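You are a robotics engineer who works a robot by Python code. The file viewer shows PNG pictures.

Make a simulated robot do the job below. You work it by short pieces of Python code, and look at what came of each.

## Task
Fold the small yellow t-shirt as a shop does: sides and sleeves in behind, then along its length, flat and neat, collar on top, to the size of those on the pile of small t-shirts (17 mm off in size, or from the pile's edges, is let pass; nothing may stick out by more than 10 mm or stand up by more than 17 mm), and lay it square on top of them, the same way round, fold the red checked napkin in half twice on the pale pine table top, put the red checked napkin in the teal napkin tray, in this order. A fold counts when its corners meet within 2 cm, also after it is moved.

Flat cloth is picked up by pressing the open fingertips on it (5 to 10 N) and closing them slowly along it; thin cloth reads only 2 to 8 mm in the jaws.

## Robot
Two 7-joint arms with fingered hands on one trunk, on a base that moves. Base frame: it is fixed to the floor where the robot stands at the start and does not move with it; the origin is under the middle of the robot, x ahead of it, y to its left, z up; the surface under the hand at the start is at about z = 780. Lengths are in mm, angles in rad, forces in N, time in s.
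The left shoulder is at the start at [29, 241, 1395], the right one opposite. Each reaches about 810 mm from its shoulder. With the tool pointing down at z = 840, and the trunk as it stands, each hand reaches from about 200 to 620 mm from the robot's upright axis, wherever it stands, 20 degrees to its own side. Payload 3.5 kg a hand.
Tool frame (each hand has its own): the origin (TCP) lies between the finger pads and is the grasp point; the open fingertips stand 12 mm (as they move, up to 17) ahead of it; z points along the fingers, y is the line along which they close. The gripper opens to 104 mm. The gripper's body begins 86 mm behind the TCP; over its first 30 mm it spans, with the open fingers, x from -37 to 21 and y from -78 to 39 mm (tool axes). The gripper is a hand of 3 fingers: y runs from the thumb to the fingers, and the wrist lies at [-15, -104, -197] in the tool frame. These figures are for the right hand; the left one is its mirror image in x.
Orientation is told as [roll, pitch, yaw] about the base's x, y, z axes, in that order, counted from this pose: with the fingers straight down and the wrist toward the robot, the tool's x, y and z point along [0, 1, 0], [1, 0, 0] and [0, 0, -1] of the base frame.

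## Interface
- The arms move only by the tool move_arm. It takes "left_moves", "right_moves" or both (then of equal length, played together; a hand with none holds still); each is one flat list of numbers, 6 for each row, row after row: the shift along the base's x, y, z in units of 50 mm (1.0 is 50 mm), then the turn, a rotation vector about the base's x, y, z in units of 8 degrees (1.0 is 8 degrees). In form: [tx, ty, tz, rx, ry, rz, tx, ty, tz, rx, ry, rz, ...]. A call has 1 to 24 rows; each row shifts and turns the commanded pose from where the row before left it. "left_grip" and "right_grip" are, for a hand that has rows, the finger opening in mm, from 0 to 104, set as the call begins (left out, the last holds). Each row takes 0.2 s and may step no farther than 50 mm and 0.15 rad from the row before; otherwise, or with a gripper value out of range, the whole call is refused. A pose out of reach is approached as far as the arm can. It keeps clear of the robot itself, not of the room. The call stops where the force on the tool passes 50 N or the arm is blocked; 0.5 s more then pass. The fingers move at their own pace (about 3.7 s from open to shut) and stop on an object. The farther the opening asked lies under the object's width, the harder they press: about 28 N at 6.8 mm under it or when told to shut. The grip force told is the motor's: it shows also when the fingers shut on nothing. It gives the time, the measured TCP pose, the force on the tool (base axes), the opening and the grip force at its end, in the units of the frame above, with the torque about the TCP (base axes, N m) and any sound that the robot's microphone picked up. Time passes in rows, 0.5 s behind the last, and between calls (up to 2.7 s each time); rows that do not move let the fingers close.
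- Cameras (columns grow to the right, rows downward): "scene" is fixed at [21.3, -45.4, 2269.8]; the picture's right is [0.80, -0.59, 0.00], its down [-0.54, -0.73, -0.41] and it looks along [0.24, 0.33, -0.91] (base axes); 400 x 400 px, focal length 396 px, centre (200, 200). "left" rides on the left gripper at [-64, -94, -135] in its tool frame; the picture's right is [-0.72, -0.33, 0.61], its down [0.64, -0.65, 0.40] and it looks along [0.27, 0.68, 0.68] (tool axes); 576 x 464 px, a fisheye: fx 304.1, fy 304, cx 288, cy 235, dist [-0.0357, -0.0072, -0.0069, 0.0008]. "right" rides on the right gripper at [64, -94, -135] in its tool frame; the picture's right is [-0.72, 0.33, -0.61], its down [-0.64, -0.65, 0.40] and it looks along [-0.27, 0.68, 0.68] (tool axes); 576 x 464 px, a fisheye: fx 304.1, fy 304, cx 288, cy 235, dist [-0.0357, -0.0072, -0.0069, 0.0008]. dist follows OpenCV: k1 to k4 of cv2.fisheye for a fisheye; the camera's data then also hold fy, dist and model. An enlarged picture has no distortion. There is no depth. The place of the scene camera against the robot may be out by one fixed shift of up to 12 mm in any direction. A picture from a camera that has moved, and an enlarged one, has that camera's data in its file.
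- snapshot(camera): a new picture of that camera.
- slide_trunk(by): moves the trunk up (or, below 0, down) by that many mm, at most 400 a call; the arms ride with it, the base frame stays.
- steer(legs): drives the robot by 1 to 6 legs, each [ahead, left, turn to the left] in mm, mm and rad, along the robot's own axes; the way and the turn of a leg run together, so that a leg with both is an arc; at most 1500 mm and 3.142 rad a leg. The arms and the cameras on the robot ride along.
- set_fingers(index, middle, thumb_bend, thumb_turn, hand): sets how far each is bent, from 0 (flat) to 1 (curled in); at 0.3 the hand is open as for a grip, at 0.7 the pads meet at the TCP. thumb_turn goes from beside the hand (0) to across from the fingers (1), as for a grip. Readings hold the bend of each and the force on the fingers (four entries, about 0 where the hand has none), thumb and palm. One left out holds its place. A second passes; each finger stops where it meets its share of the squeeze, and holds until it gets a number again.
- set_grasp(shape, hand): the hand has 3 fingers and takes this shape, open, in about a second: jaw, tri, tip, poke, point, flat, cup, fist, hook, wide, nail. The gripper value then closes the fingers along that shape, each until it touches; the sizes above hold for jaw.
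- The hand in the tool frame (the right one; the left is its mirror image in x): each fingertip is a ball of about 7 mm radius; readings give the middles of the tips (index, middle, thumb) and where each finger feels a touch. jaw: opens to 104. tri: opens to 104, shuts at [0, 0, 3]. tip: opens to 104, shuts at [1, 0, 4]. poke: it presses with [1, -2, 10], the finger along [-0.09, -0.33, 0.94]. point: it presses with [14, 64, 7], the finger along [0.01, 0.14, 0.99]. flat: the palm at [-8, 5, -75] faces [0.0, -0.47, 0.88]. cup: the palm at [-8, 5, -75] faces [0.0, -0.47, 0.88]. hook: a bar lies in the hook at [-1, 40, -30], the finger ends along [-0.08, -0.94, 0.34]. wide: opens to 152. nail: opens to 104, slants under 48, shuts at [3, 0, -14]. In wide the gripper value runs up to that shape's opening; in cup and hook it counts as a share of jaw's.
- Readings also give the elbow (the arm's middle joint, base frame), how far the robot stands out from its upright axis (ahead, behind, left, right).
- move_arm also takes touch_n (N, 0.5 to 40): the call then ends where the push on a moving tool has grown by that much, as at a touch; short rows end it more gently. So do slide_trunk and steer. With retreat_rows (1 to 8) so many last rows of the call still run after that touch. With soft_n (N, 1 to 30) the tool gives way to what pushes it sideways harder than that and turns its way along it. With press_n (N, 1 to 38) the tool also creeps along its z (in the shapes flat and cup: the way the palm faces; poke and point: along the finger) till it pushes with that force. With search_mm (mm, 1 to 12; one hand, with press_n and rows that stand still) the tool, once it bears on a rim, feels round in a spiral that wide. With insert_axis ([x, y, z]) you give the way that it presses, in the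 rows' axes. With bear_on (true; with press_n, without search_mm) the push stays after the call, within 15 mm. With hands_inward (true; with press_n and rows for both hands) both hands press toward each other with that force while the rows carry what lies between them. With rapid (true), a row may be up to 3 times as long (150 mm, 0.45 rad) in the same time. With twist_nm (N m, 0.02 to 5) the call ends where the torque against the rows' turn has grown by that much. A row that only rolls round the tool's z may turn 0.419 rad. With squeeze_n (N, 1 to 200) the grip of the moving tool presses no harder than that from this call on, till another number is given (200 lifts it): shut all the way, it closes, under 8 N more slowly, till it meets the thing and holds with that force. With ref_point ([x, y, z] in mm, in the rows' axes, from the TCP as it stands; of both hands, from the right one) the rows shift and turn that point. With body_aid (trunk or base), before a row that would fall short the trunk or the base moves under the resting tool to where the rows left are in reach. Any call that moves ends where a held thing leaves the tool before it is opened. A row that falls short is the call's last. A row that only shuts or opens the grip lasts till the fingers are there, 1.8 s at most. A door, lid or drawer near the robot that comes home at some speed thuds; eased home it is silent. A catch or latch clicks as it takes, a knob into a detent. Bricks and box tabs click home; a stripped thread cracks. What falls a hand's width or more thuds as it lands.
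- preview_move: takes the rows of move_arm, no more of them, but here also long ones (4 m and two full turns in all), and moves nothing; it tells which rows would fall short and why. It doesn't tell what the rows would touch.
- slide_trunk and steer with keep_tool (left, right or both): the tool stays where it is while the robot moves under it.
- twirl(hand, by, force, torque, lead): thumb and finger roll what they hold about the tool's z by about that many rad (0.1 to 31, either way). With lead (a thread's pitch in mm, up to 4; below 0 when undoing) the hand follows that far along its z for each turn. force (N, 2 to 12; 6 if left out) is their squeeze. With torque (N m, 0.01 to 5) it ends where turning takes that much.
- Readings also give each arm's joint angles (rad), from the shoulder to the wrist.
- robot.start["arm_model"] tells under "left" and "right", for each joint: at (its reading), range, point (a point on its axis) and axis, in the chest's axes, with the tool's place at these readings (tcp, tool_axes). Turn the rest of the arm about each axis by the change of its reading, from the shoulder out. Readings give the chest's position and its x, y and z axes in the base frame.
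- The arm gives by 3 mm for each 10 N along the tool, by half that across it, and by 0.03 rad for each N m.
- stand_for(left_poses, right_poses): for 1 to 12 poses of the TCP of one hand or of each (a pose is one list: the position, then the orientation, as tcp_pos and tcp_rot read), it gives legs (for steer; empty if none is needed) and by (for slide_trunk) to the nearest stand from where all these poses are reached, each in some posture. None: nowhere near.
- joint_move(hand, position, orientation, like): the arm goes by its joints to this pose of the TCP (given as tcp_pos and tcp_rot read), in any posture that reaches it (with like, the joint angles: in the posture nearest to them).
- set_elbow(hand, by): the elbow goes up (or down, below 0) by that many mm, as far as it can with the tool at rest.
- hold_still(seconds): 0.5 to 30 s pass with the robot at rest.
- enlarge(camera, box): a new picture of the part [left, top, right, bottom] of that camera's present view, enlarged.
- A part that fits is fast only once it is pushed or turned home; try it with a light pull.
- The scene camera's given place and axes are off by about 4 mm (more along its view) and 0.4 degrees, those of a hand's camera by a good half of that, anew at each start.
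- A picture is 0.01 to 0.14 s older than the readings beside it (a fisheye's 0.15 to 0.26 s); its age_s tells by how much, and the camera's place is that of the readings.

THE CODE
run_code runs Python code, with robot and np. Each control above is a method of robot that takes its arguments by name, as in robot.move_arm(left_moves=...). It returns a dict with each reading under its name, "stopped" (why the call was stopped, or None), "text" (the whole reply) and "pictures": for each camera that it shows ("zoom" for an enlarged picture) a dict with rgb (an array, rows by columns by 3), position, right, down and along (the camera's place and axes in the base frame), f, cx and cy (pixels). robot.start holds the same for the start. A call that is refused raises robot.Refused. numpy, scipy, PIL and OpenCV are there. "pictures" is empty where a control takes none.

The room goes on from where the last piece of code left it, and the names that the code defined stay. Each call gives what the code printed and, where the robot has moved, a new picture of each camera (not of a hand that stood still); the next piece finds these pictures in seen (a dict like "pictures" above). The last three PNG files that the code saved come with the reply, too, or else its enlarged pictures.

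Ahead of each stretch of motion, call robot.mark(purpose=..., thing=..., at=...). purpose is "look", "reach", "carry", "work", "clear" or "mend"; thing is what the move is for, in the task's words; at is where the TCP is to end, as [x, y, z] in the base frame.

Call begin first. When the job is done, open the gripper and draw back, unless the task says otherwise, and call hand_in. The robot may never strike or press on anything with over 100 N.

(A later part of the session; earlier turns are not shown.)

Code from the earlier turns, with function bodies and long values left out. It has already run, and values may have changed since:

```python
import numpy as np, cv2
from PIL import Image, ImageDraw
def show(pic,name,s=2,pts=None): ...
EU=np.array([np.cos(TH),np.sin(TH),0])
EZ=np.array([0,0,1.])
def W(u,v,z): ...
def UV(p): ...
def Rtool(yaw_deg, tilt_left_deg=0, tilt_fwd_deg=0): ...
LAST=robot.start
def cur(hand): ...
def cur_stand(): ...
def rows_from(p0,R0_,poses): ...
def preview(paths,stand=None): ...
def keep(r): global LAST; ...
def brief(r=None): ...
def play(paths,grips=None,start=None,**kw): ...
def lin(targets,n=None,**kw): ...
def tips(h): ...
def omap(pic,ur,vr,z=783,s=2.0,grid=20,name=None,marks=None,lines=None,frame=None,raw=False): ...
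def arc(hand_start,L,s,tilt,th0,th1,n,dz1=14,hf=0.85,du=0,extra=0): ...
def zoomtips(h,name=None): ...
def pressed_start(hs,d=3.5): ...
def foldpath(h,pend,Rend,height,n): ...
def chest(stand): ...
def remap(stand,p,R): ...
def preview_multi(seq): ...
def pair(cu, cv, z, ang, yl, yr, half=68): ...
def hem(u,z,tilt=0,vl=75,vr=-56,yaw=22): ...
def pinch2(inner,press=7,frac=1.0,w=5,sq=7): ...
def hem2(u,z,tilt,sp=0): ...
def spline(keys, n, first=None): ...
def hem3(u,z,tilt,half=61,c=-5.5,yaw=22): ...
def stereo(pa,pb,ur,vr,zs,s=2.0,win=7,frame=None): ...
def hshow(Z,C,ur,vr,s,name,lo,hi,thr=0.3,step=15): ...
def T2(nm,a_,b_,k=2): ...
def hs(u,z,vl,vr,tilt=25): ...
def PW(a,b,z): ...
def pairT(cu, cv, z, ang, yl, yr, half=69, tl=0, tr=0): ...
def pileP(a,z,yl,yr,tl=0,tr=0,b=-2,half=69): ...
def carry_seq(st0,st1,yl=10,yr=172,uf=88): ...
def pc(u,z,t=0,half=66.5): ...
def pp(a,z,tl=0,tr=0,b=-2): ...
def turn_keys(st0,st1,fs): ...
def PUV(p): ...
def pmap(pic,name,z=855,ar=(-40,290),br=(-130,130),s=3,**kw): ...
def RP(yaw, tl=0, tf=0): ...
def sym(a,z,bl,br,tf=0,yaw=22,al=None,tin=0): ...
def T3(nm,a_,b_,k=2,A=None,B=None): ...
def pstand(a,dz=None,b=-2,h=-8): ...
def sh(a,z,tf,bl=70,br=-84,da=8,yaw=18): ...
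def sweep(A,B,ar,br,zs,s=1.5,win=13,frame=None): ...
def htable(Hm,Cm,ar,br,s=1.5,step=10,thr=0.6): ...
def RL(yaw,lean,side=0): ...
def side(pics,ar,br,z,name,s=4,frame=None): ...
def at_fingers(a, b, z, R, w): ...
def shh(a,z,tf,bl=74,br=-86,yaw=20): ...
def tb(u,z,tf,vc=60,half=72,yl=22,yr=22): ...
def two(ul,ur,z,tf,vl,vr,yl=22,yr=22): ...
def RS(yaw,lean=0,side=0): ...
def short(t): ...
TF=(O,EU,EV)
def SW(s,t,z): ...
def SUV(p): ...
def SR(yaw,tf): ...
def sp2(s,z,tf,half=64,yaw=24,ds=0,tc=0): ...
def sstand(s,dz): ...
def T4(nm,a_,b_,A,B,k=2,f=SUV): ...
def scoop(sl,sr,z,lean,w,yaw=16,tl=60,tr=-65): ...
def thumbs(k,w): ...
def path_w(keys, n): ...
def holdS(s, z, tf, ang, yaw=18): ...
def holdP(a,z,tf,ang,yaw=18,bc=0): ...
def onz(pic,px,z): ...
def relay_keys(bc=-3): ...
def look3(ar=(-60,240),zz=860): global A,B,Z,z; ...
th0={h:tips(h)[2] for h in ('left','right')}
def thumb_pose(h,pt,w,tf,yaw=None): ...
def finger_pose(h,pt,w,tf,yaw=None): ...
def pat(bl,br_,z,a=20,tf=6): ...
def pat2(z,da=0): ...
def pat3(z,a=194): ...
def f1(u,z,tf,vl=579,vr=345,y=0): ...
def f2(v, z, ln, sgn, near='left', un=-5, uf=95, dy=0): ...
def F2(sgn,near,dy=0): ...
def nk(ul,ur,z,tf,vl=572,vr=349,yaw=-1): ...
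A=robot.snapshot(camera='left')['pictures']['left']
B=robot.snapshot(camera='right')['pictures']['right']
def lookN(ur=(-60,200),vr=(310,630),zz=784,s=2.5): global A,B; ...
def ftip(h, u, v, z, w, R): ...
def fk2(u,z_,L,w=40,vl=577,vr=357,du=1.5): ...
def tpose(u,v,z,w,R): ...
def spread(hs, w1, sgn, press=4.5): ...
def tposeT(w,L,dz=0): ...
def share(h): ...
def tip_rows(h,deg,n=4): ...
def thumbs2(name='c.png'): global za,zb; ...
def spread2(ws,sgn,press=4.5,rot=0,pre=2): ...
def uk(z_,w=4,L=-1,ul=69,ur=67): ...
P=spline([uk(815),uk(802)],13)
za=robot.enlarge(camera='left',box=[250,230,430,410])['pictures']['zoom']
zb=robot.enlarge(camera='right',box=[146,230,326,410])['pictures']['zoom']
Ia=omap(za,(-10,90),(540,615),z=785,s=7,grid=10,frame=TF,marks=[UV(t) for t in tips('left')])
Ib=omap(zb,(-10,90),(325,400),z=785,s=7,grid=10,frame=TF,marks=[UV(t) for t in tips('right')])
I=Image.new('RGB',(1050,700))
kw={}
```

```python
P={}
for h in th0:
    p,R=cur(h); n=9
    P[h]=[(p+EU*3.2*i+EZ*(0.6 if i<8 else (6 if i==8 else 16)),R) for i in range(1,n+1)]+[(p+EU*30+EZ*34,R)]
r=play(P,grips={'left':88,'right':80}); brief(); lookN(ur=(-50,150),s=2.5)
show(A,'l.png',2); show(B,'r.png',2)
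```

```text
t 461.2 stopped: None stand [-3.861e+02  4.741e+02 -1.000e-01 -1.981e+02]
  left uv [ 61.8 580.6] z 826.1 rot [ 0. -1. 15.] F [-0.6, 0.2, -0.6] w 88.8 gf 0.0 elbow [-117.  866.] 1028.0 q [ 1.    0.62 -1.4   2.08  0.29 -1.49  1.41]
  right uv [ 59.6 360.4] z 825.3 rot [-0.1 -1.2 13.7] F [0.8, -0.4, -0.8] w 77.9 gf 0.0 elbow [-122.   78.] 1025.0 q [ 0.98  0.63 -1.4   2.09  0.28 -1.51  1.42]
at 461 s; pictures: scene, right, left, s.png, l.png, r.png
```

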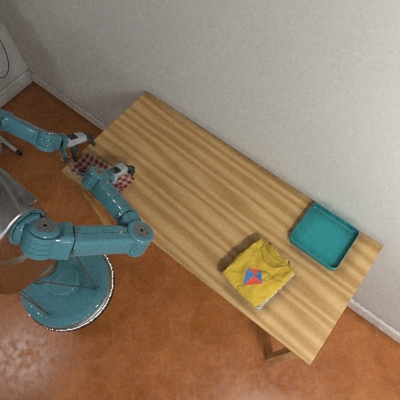

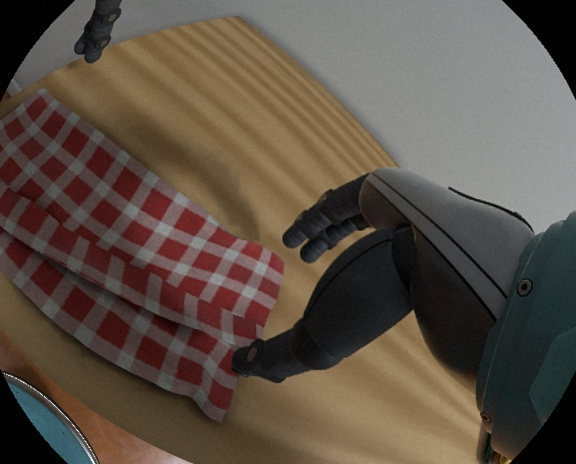

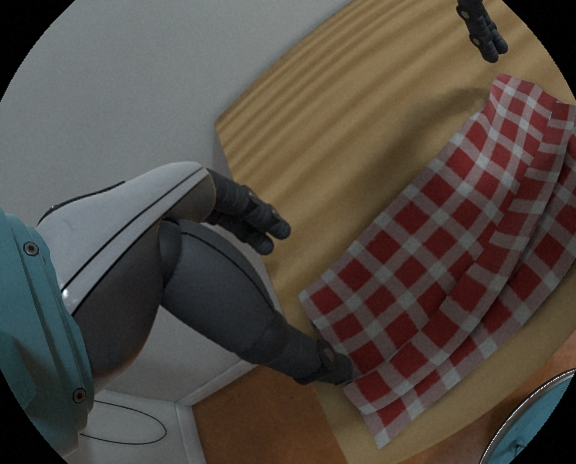

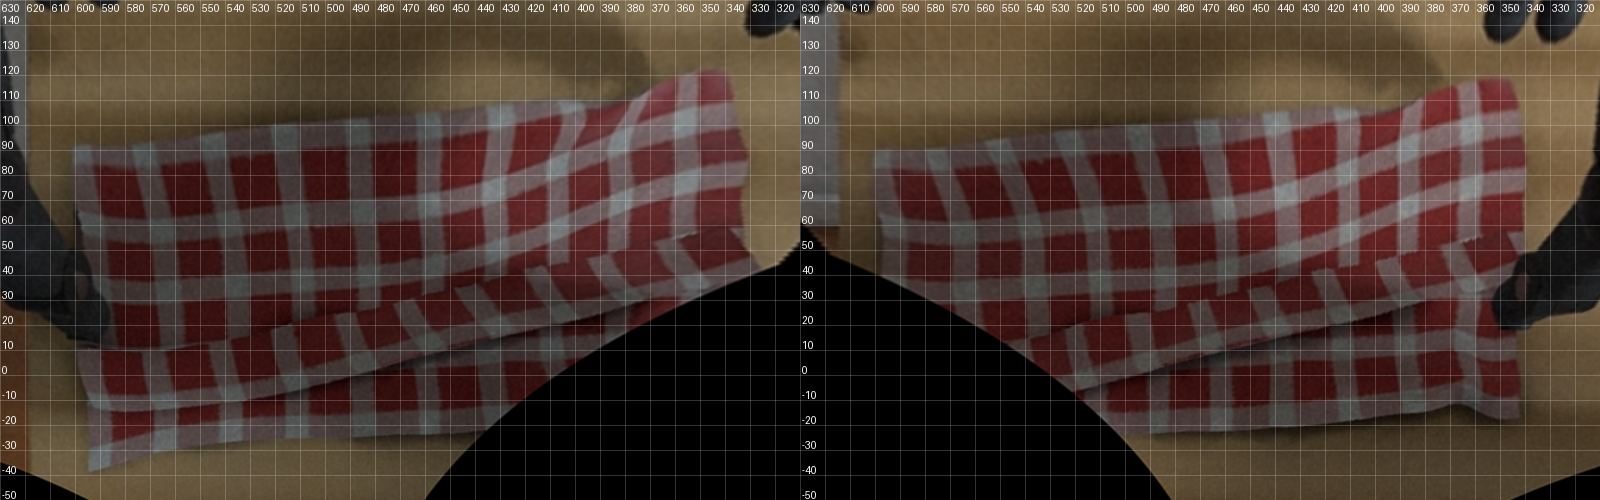

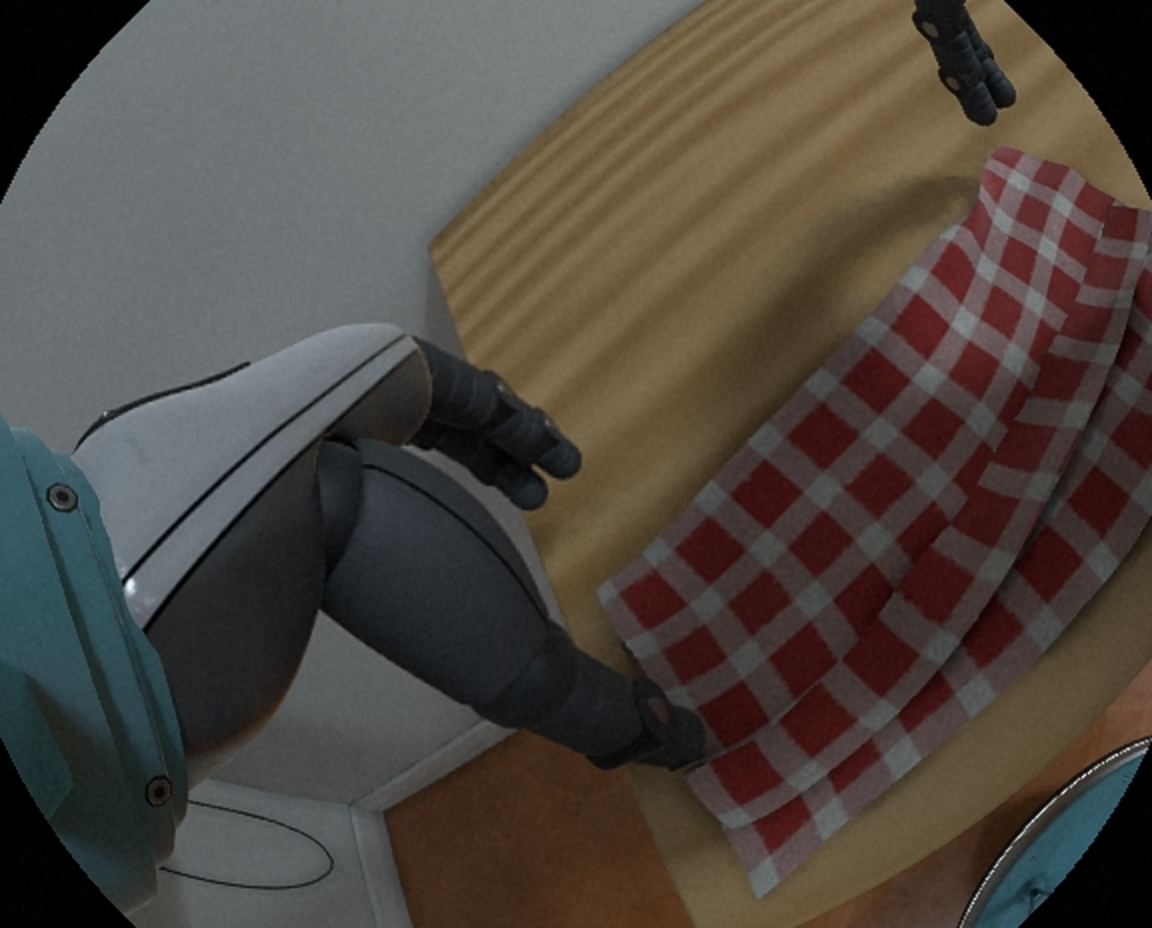

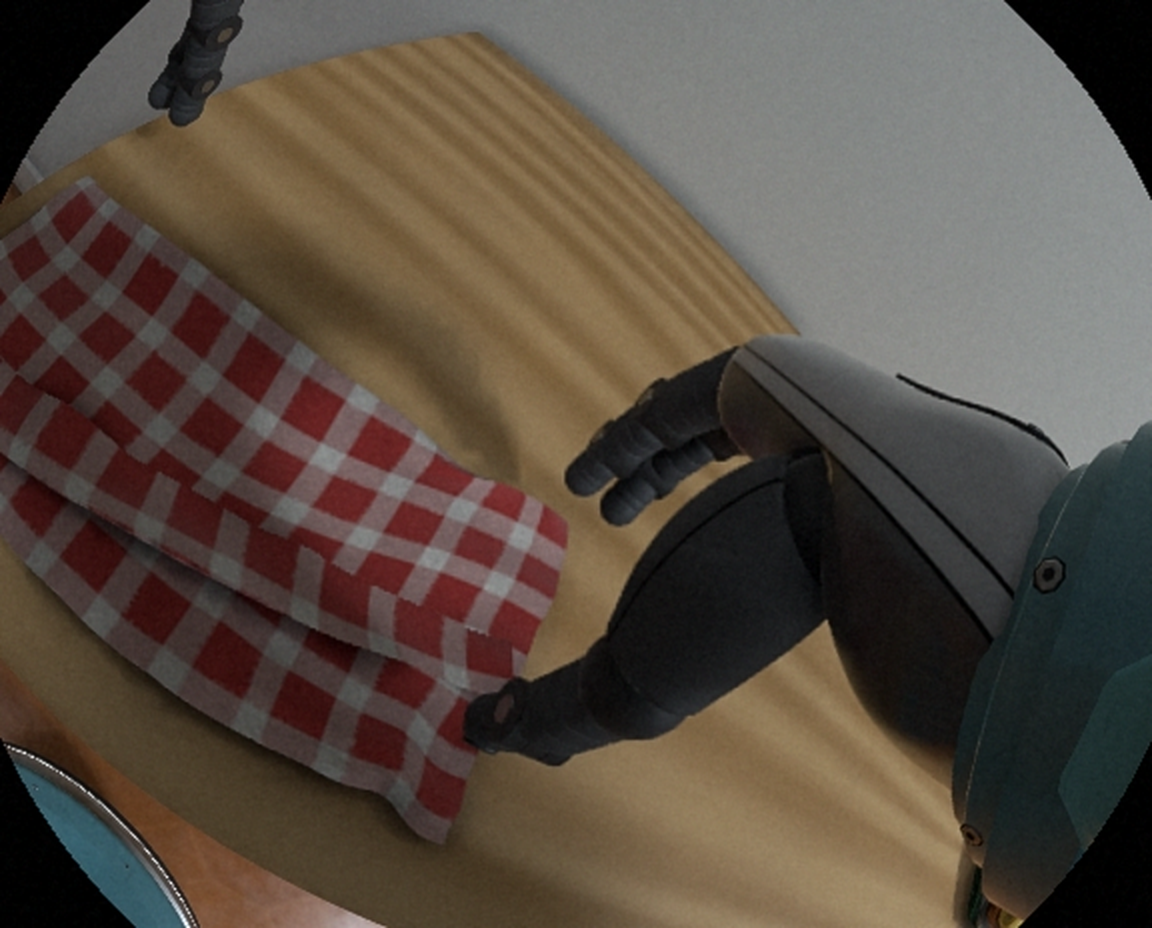

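```python
def pin(h,u,v,z_):
    s_=1 if h=='left' else -1
    R=RS(-20*s_,0,8*s_); return (W(u,v,z_)-R@np.array([0,0,3.5]),R)
def plough(h,u,v,z_,yaw,L=10,w=40):
    R=RS(yaw,L); x=2.4 if h=='left' else -2.4
    return (W(u,v,z_)-R@np.array([x,w/2+7,4]),R)
K=[{'left':pin('left',35,530,835),'right':plough('right',95,360,825,10,5,60)},
   {'left':pin('left',-5,470,822),'right':plough('right',80,360,815,15)},
   {'left':pin('left',-8,462,798),'right':plough('right',72,361,800,15)}]
P=spline(K,16); t=preview(P); print(t)
print(preview_multi([(cur_stand(),k) for k in K+[{'left':pin('left',-8,462,789),'right':plough('right',u,358,791,15)} for u in (70,45,20)]+[{'left':pin('left',62,465,789),'right':plough('right',u,356,791,15)} for u in (20,-10,-30)]]))
if 'every row' in t:
    r=play(P,grips={'left':0,'right':40}); brief(); lookN(ur=(-50,150),s=2.5)
    for h in th0: print(h,[(UV(t).round(1),round(t[2],1)) for t in tips(h)])
    show(A,'l.png',2); show(B,'r.png',2)
```

```text
every row is in reach
every row is in reach
t 464.8 stopped: None stand [-3.861e+02  4.741e+02 -1.000e-01 -1.983e+02]
  left uv [ -7.1 463. ] z 800.8 rot [-8.   0.2 -4.9] F [-0.5, -0.4, 0.2] w 0.0 gf 9.0 elbow [-114.  817.] 996.0 q [ 0.93  0.44 -1.51  2.05  0.25 -1.3   1.32]
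  right uv [ 46.4 357.4] z 808.5 rot [ 0.1 10.1 30.2] F [1.8, -0.1, 0.4] w 40.4 gf 0.1 elbow [-117.   65.] 1045.0 q [ 1.05  0.68 -1.41  2.    0.6  -1.3   1.08]
left [(array([ -5.5, 456.4]), np.float64(797.9)), (array([ -1.9, 471.9]), np.float64(795.4)), (array([-13.5, 465.4]), np.float64(798.0))]
right [(array([ 69.1, 369.5]), np.float64(801.1)), (array([ 74.9, 354.2]), np.float64(801.5)), (array([ 18.7, 349.4]), np.float64(810.3))]
at 465 s; pictures: scene, right, left, s.png, l.png, r.png
```

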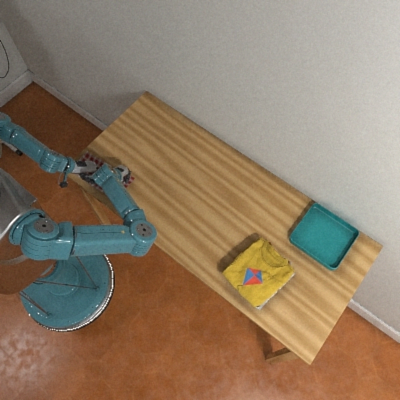

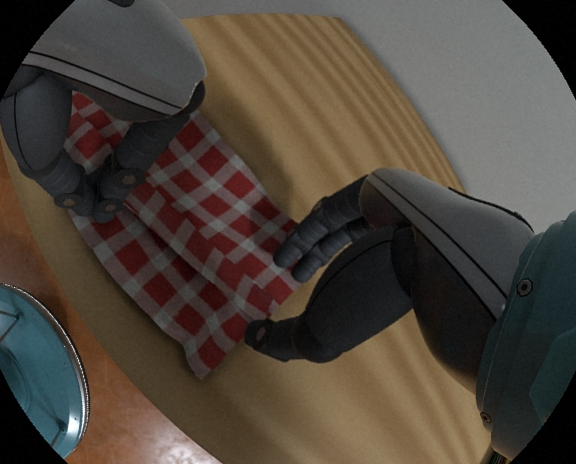

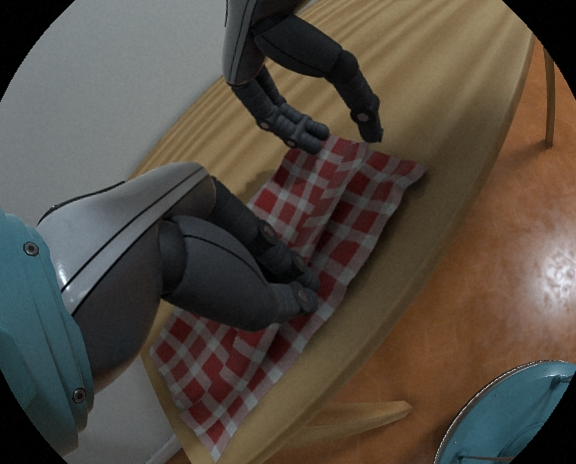

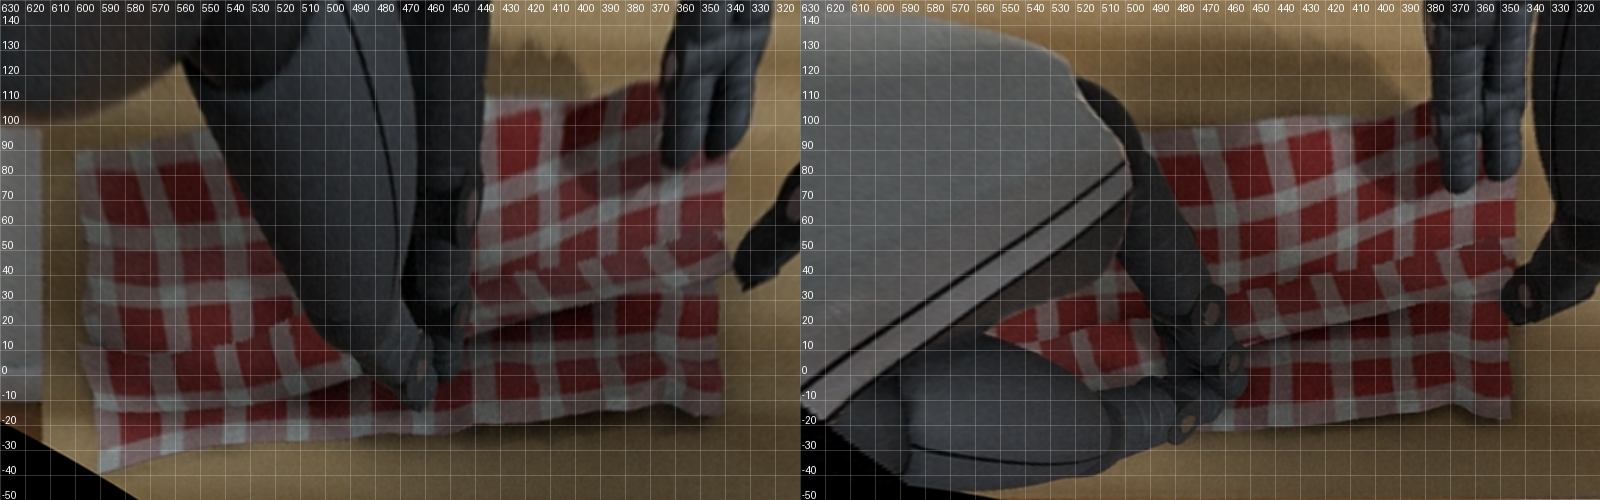

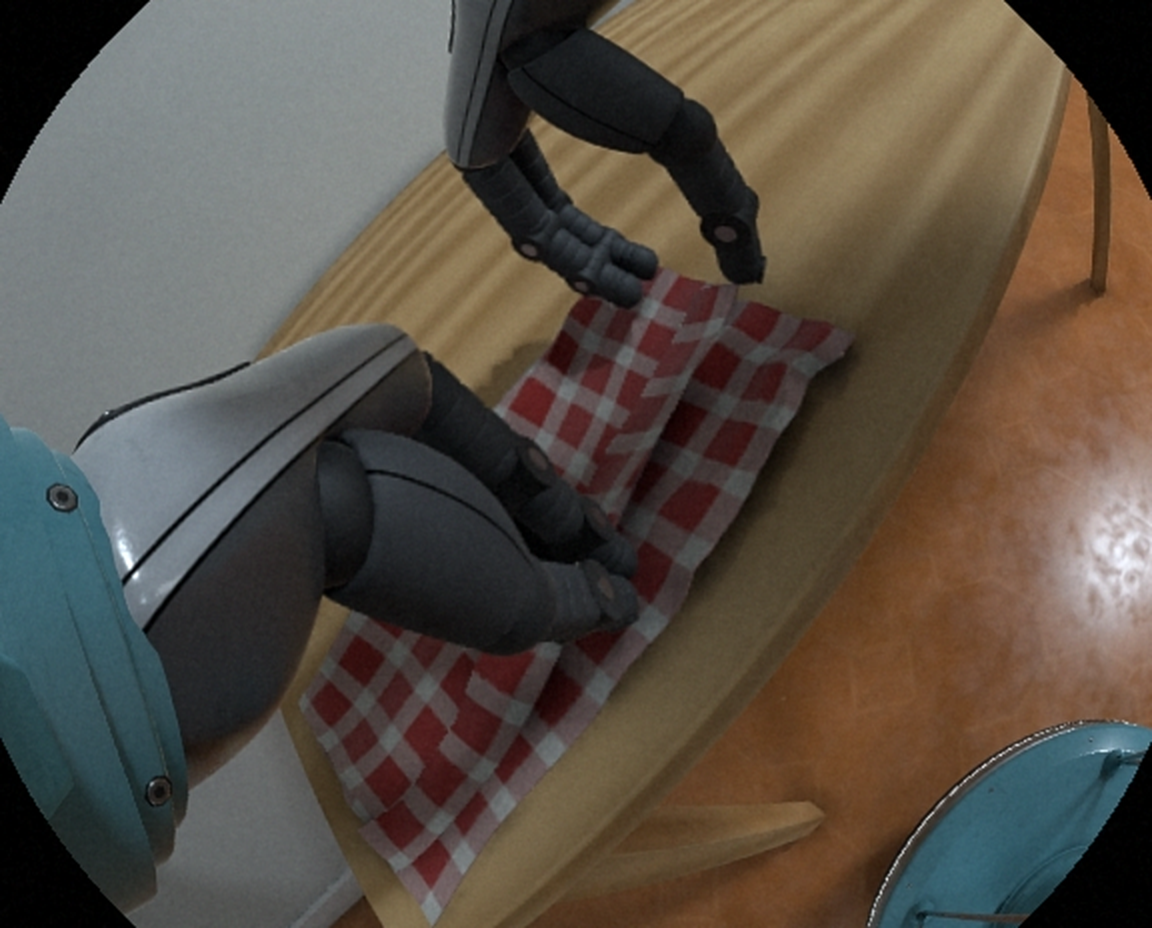

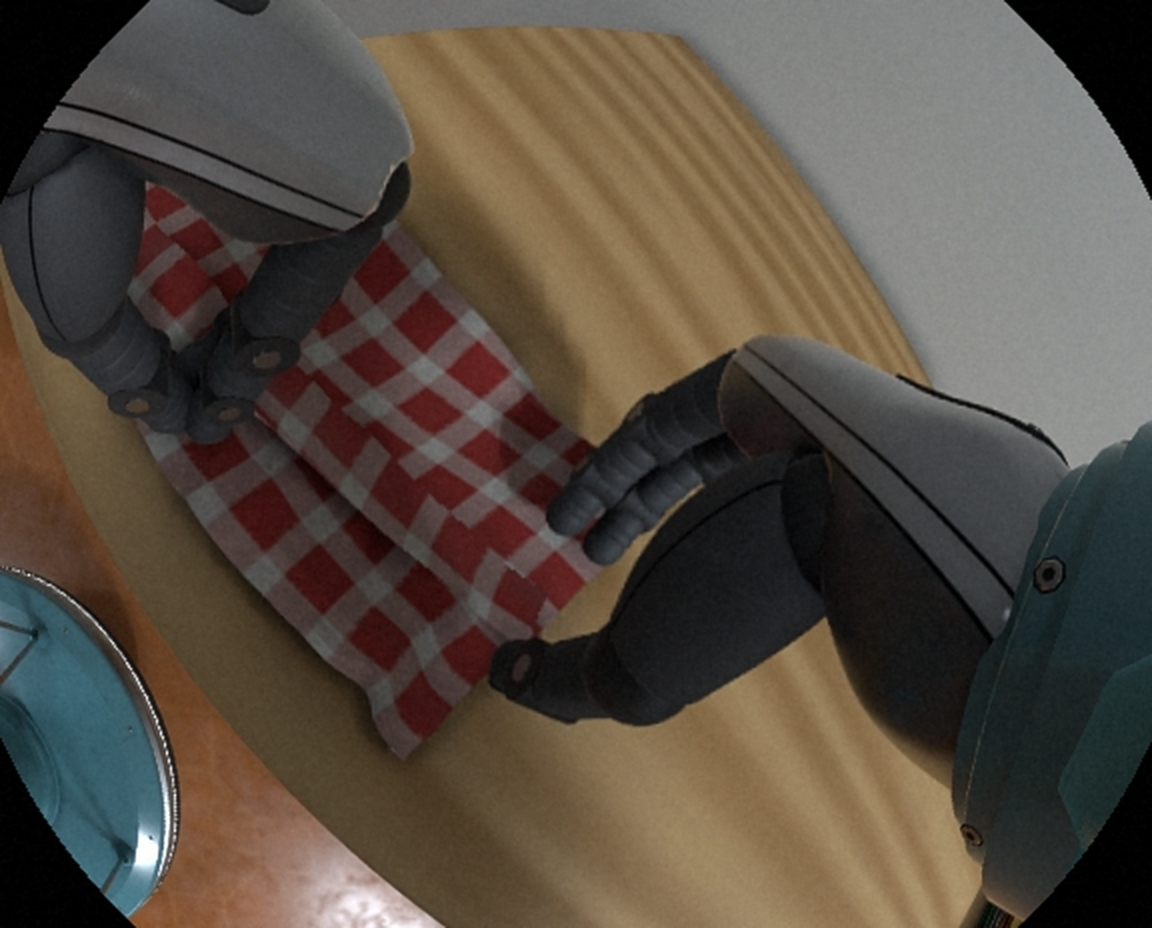

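```python
r=play(lin({'left':pin('left',-13,461,792.5),'right':plough('right',70,361,795,15)},n=3))
r=keep(robot.move_arm(left_moves=[0]*18,press_n=3.5))
P={'right':[plough('right',u,v,z_,15) for u,v,z_ in [(68,361,792),(63,360.5,791),(56,360,791),(49,360,791),(42,360,791),(36,360,791),(33,360,791)]]}
r=play(P); brief(); lookN(ur=(-50,150),s=2.5)
for h in th0: print(h,[(UV(t).round(1),round(t[2],1)) for t in tips(h)])
za=robot.enlarge(camera='left',box=[290,90,450,250])['pictures']['zoom']; zb=robot.enlarge(camera='right',box=[170,200,330,360])['pictures']['zoom']
Image.fromarray(np.hstack([za['rgb'],zb['rgb']])).resize((1600,800),Image.LANCZOS).save('c.png')
```

```text
t 470.5 stopped: None stand [-3.861e+02  4.741e+02 -1.000e-01 -1.980e+02]
  left uv [-13.7 460.5] z 793.1 rot [-7.9  0.1 -4.9] F [0.2, 0.3, 3.1] w 0.0 gf 8.7 elbow [-119.  815.] 991.0 q [ 0.91  0.44 -1.52  2.04  0.22 -1.3   1.33]
  right uv [  7.  356.1] z 799.2 rot [ 0.1 10.  30.1] F [1.8, 0.1, 0.6] w 40.4 gf 0.1 elbow [-131.   56.] 1038.0 q [ 1.    0.72 -1.46  2.12  0.51 -1.34  1.17]
left [(array([-19. , 454.9]), np.float64(792.0)), (array([-10.4, 470.7]), np.float64(788.7)), (array([-19.6, 463.7]), np.float64(789.8))]
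right [(array([ 29.7, 368.9]), np.float64(791.1)), (array([ 35.5, 352.7]), np.float64(792.3)), (array([-20.7, 348. ]), np.float64(800.9))]
at 472 s; pictures: scene, right, left, s.png, c.png
```

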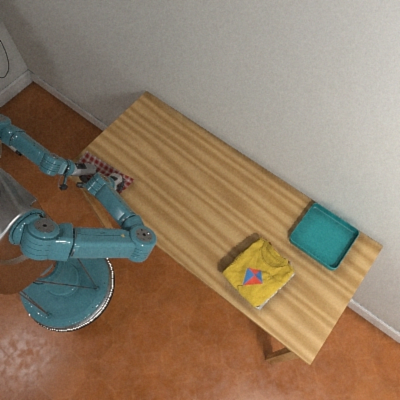

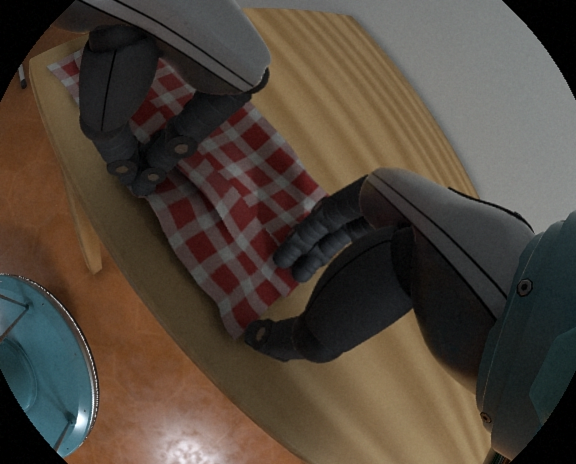

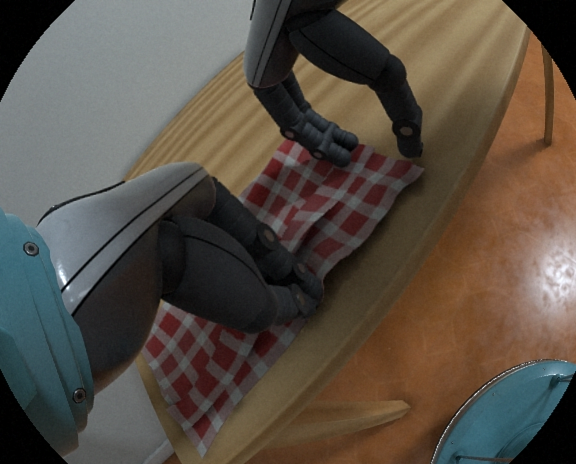

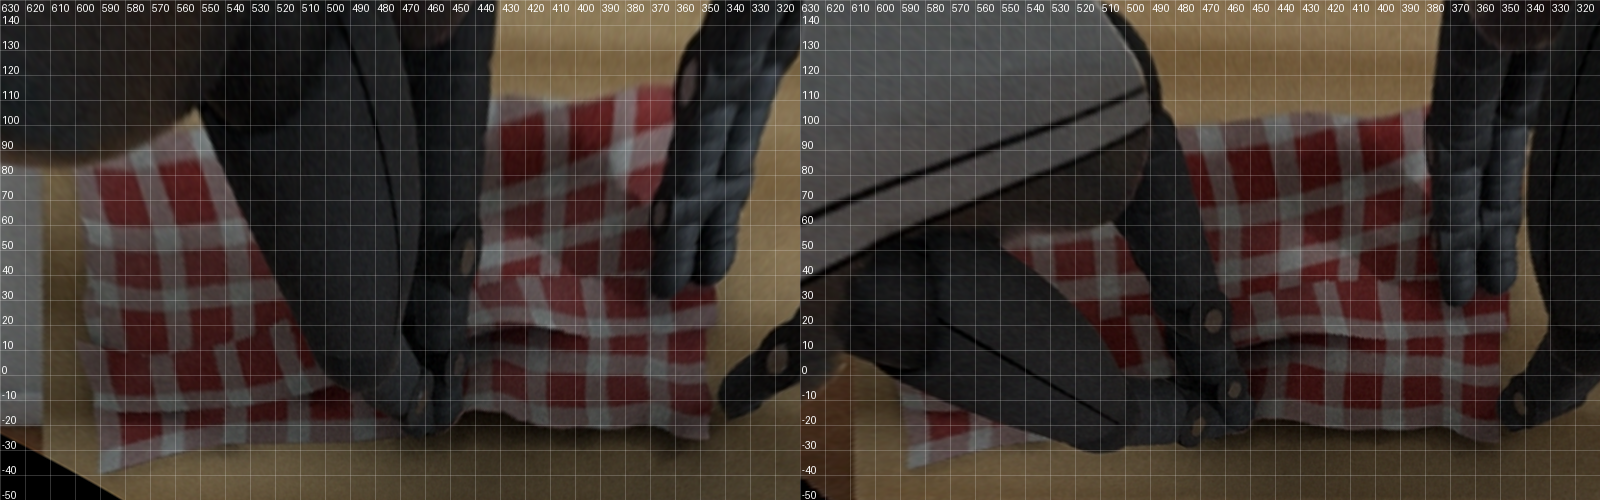

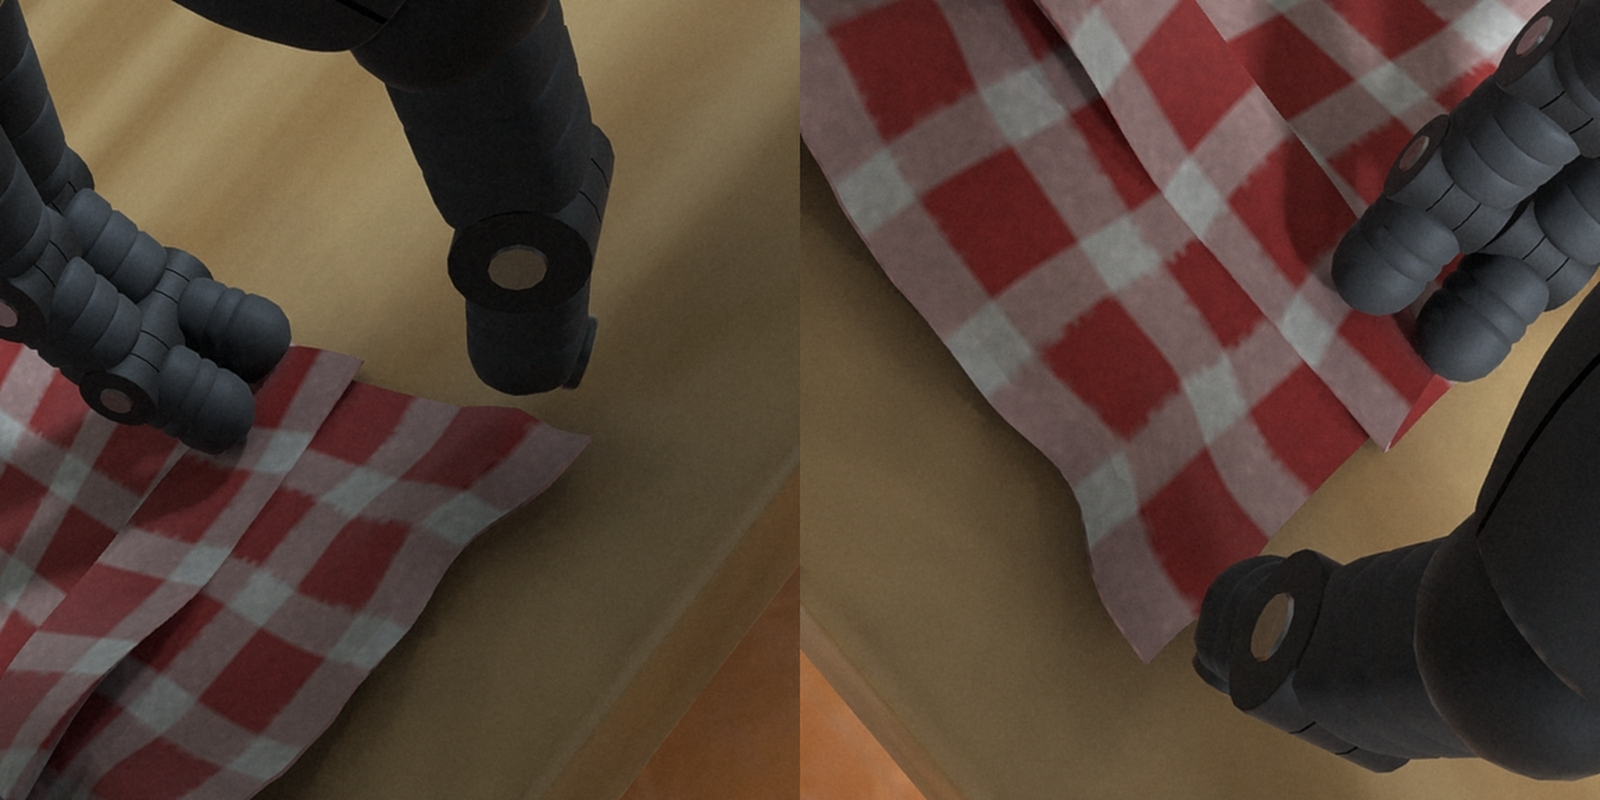

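```python
def pinB(h,u,v,z_,yaw=75,ln=-8,sd=16):
    s_=1 if h=='left' else -1
    R=RS(-yaw*s_,ln,sd*s_); return (W(u,v,z_)-R@np.array([0,0,3.5]),R)
K=[{'left':pin('left',-10,463,818),'right':plough('right',33,360,800,13,9)},
   {'left':pinB('left',55,440,835,45,-4,12),'right':plough('right',34,361,803,10,8)},
   {'left':pinB('left',90,374,820),'right':plough('right',35,362,803,8,8)},
   {'left':pinB('left',92,368,800),'right':plough('right',36,362,800,8,8)}]
P=spline(K,15); t=preview(P); print(t)
print(preview_multi([(cur_stand(),k) for k in K+[{'left':pinB('left',92,368,790),'right':plough('right',u,362,z_,8,8)} for u,z_ in ((36,791),(0,805),(45,805),(45,791),(-10,791))]]))
if 'every row' in t:
    r=play(P); brief(); lookN(ur=(-50,150),s=2.5)
    for h in th0: print(h,[(UV(t).round(1),round(t[2],1)) for t in tips(h)])
    show(A,'l.png',2); show(B,'r.png',2)
```

```text
every row is in reach
every row is in reach
t 477.4 stopped: None stand [-3.862e+02  4.741e+02 -1.000e-01 -1.977e+02]
  left uv [ 92.7 368.7] z 802.2 rot [-16.1  -8.1 -59.8] F [-0.6, -0.2, 0.1] w 0.0 gf 8.7 elbow [-57. 711.] 1044.0 q [ 1.17  0.09 -1.43  0.99  1.78 -0.8  -0.68]
  right uv [  9.9 360.7] z 808.0 rot [-0.3  8.  23.3] F [1.3, 0.4, 0.2] w 40.4 gf 0.1 elbow [-130.   65.] 1031.0 q [ 0.98  0.68 -1.44  2.14  0.44 -1.44  1.3 ]
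left [(array([ 84.7, 366.6]), np.float64(800.9)), (array([101.9, 368.8]), np.float64(795.1)), (array([ 92. , 374.9]), np.float64(798.3))]
right [(array([ 34.2, 370.7]), np.float64(800.7)), (array([ 38.1, 354. ]), np.float64(802.0)), (array([-18.6, 355.9]), np.float64(808.7))]
at 477 s; pictures: scene, right, left, s.png, l.png, r.png
```

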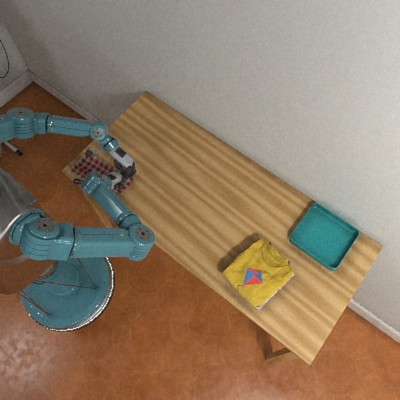

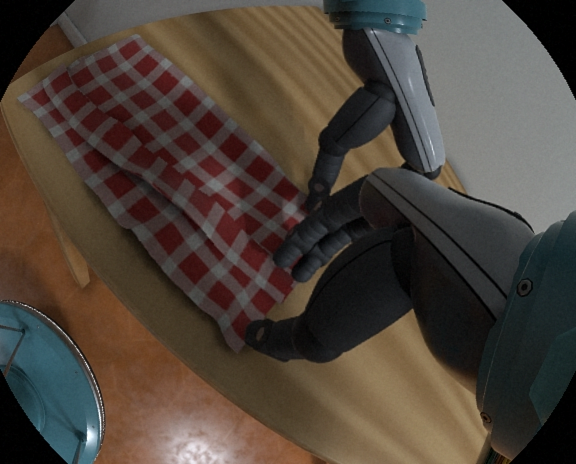

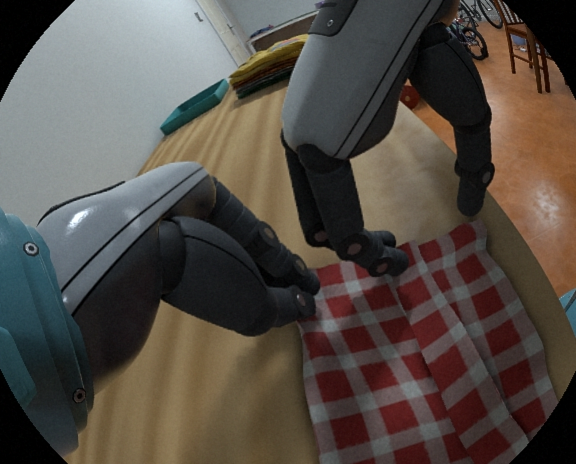

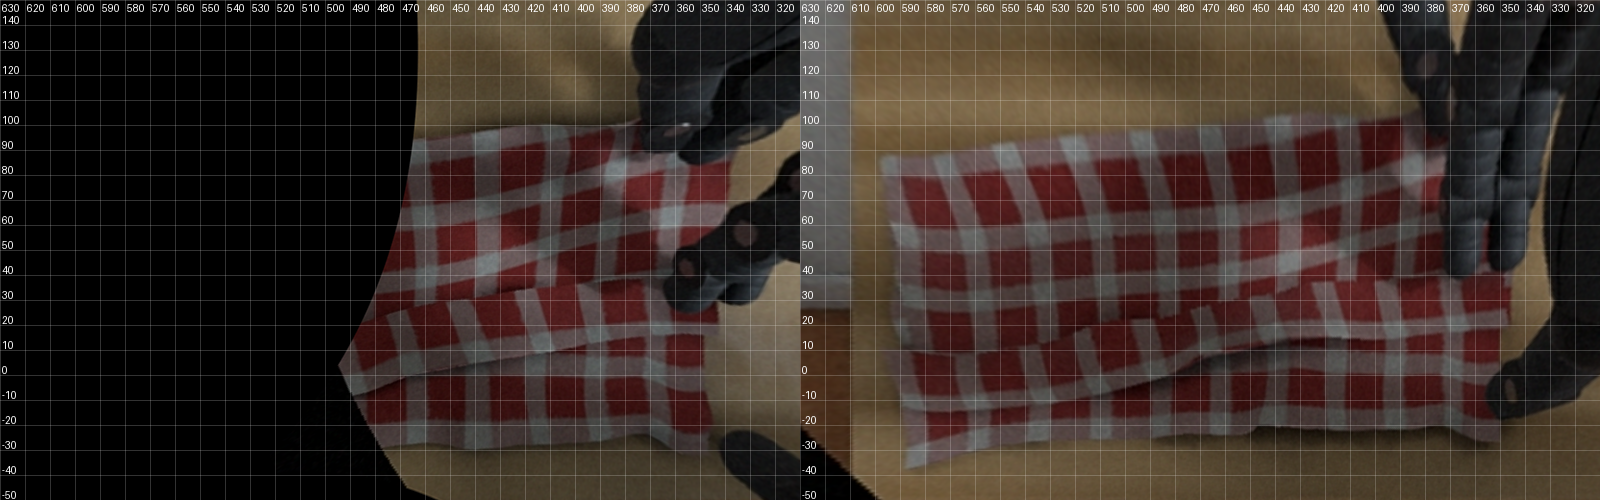

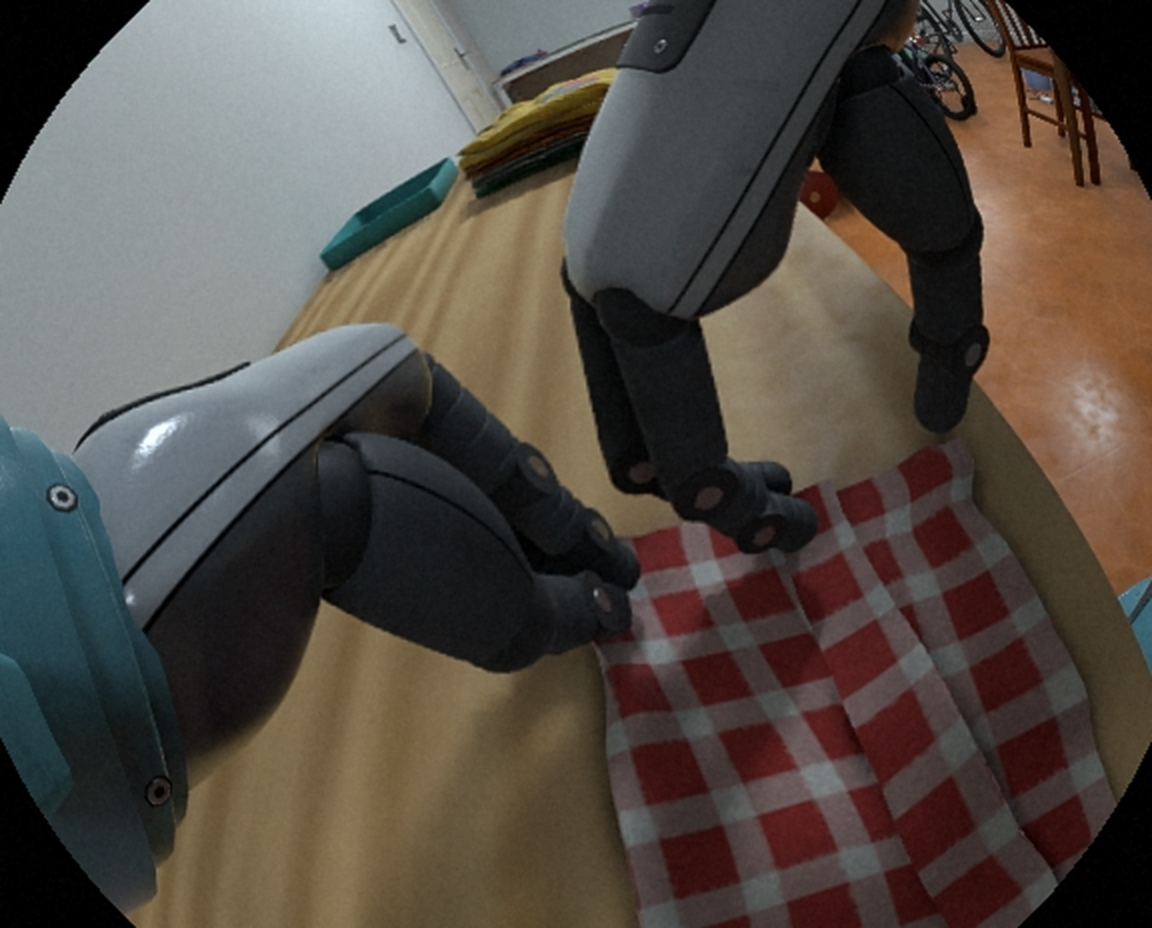

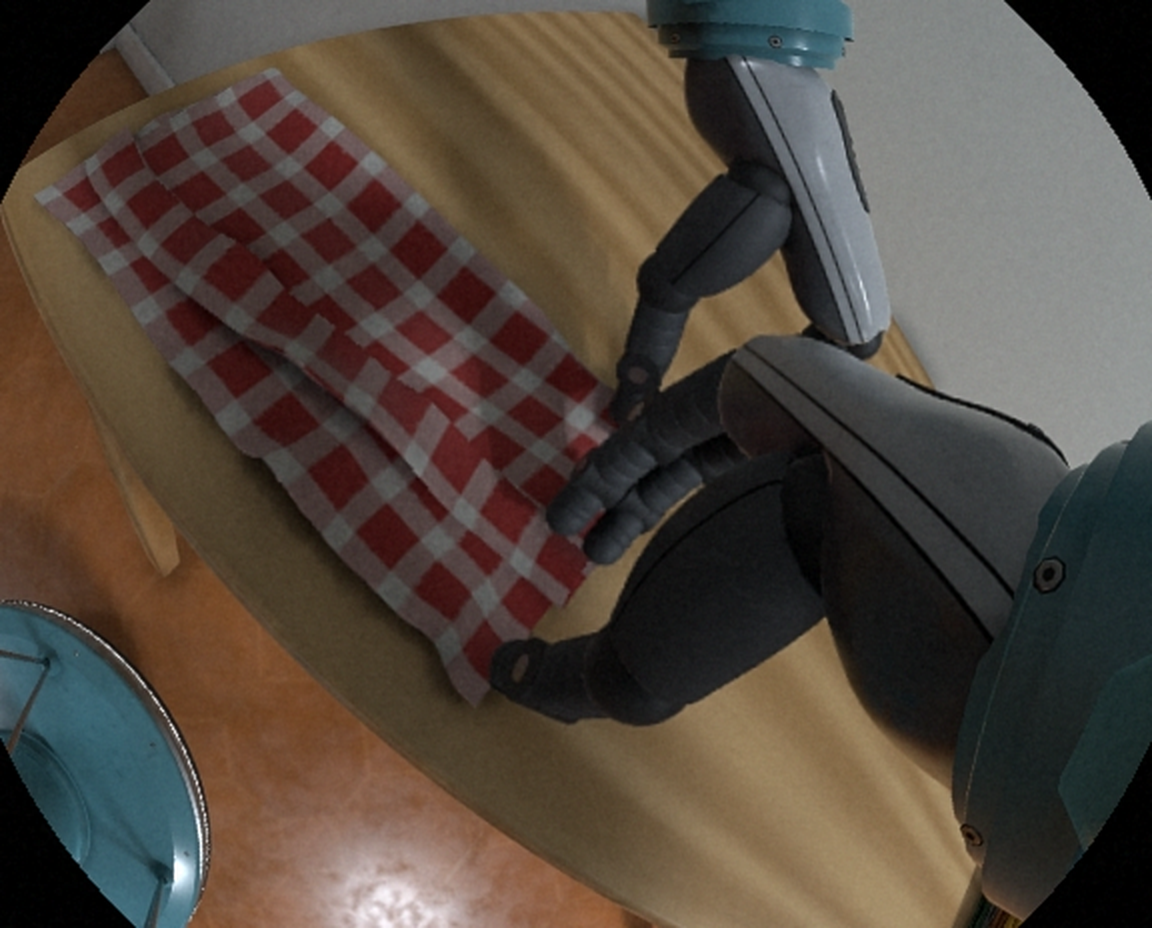

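```python
zp=robot.enlarge(camera='left',box=[220,20,320,120])['pictures']['zoom']; Image.fromarray(zp['rgb']).resize((900,900),Image.LANCZOS).save('p.png')
r=play(lin({'left':pinB('left',81,367,795),'right':plough('right',37,362,793,2,8)},n=3))
r=keep(robot.move_arm(left_moves=[0]*18,right_moves=[0]*18,press_n=2.5)); brief()
for h in th0: print(h,[(UV(t).round(1),round(t[2],1)) for t in tips(h)])
def sideview(name='c.png'):
    za=robot.enlarge(camera='left',box=[330,200,470,340])['pictures']['zoom']; zb=robot.enlarge(camera='right',box=[200,210,340,350])['pictures']['zoom']
    Image.fromarray(np.hstack([za['rgb'],zb['rgb']])).resize((1600,800),Image.LANCZOS).save(name)
sideview('c0.png')
p,R=cur('right')
r=play({'right':[(p-EU*d,R) for d in (2.5,6,9)]}); brief()
for h in th0: print(h,[(UV(t).round(1),round(t[2],1)) for t in tips(h)])
sideview()
```

```text
t 479.6 stopped: None stand [-3.861e+02  4.741e+02 -1.000e-01 -1.981e+02]
  left uv [ 81.9 366.8] z 795.6 rot [-16.   -8.1 -59.7] F [-0.8, -0.2, 1.5] w 0.0 gf 9.4 elbow [-57. 716.] 1042.0 q [ 1.17  0.1  -1.47  1.04  1.78 -0.75 -0.64]
  right uv [ 10.6 363.6] z 797.6 rot [-0.3  8.  17.3] F [1.4, -0.4, 0.2] w 40.4 gf 0.1 elbow [-131.   75.] 1019.0 q [ 0.94  0.64 -1.43  2.11  0.39 -1.5   1.38]
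left [(array([ 75.4, 364.4]), np.float64(794.8)), (array([ 91.1, 367. ]), np.float64(788.5)), (array([ 82.5, 373.5]), np.float64(792.3))]
right [(array([ 35.9, 371.1]), np.float64(790.3)), (array([ 37.9, 354. ]), np.float64(791.6)), (array([-18.3, 361.9]), np.float64(798.3))]
t 481.7 stopped: None stand [-3.861e+02  4.741e+02 -1.000e-01 -1.981e+02]
  left uv [ 81.9 366.8] z 795.5 rot [-16.   -8.1 -59.8] F [-1.1, -0.3, 1.4] w 0.0 gf 8.9 elbow [-57. 716.] 1042.0 q [ 1.17  0.11 -1.47  1.04  1.78 -0.75 -0.64]
  right uv [  0.9 363.4] z 797.9 rot [-0.3  8.  17.3] F [1.5, -0.6, 0.3] w 40.4 gf 0.1 elbow [-134.   73.] 1017.0 q [ 0.93  0.65 -1.43  2.14  0.37 -1.52  1.4 ]
left [(array([ 75.4, 364.4]), np.float64(794.7)), (array([ 91.1, 367. ]), np.float64(788.4)), (array([ 82.5, 373.5]), np.float64(792.2))]
right [(array([ 26.2, 370.9]), np.float64(790.6)), (array([ 28.2, 353.8]), np.float64(791.9)), (array([-27.9, 361.7]), np.float64(798.6))]
at 482 s; pictures: scene, right, left, p.png, c0.png, c.png
```

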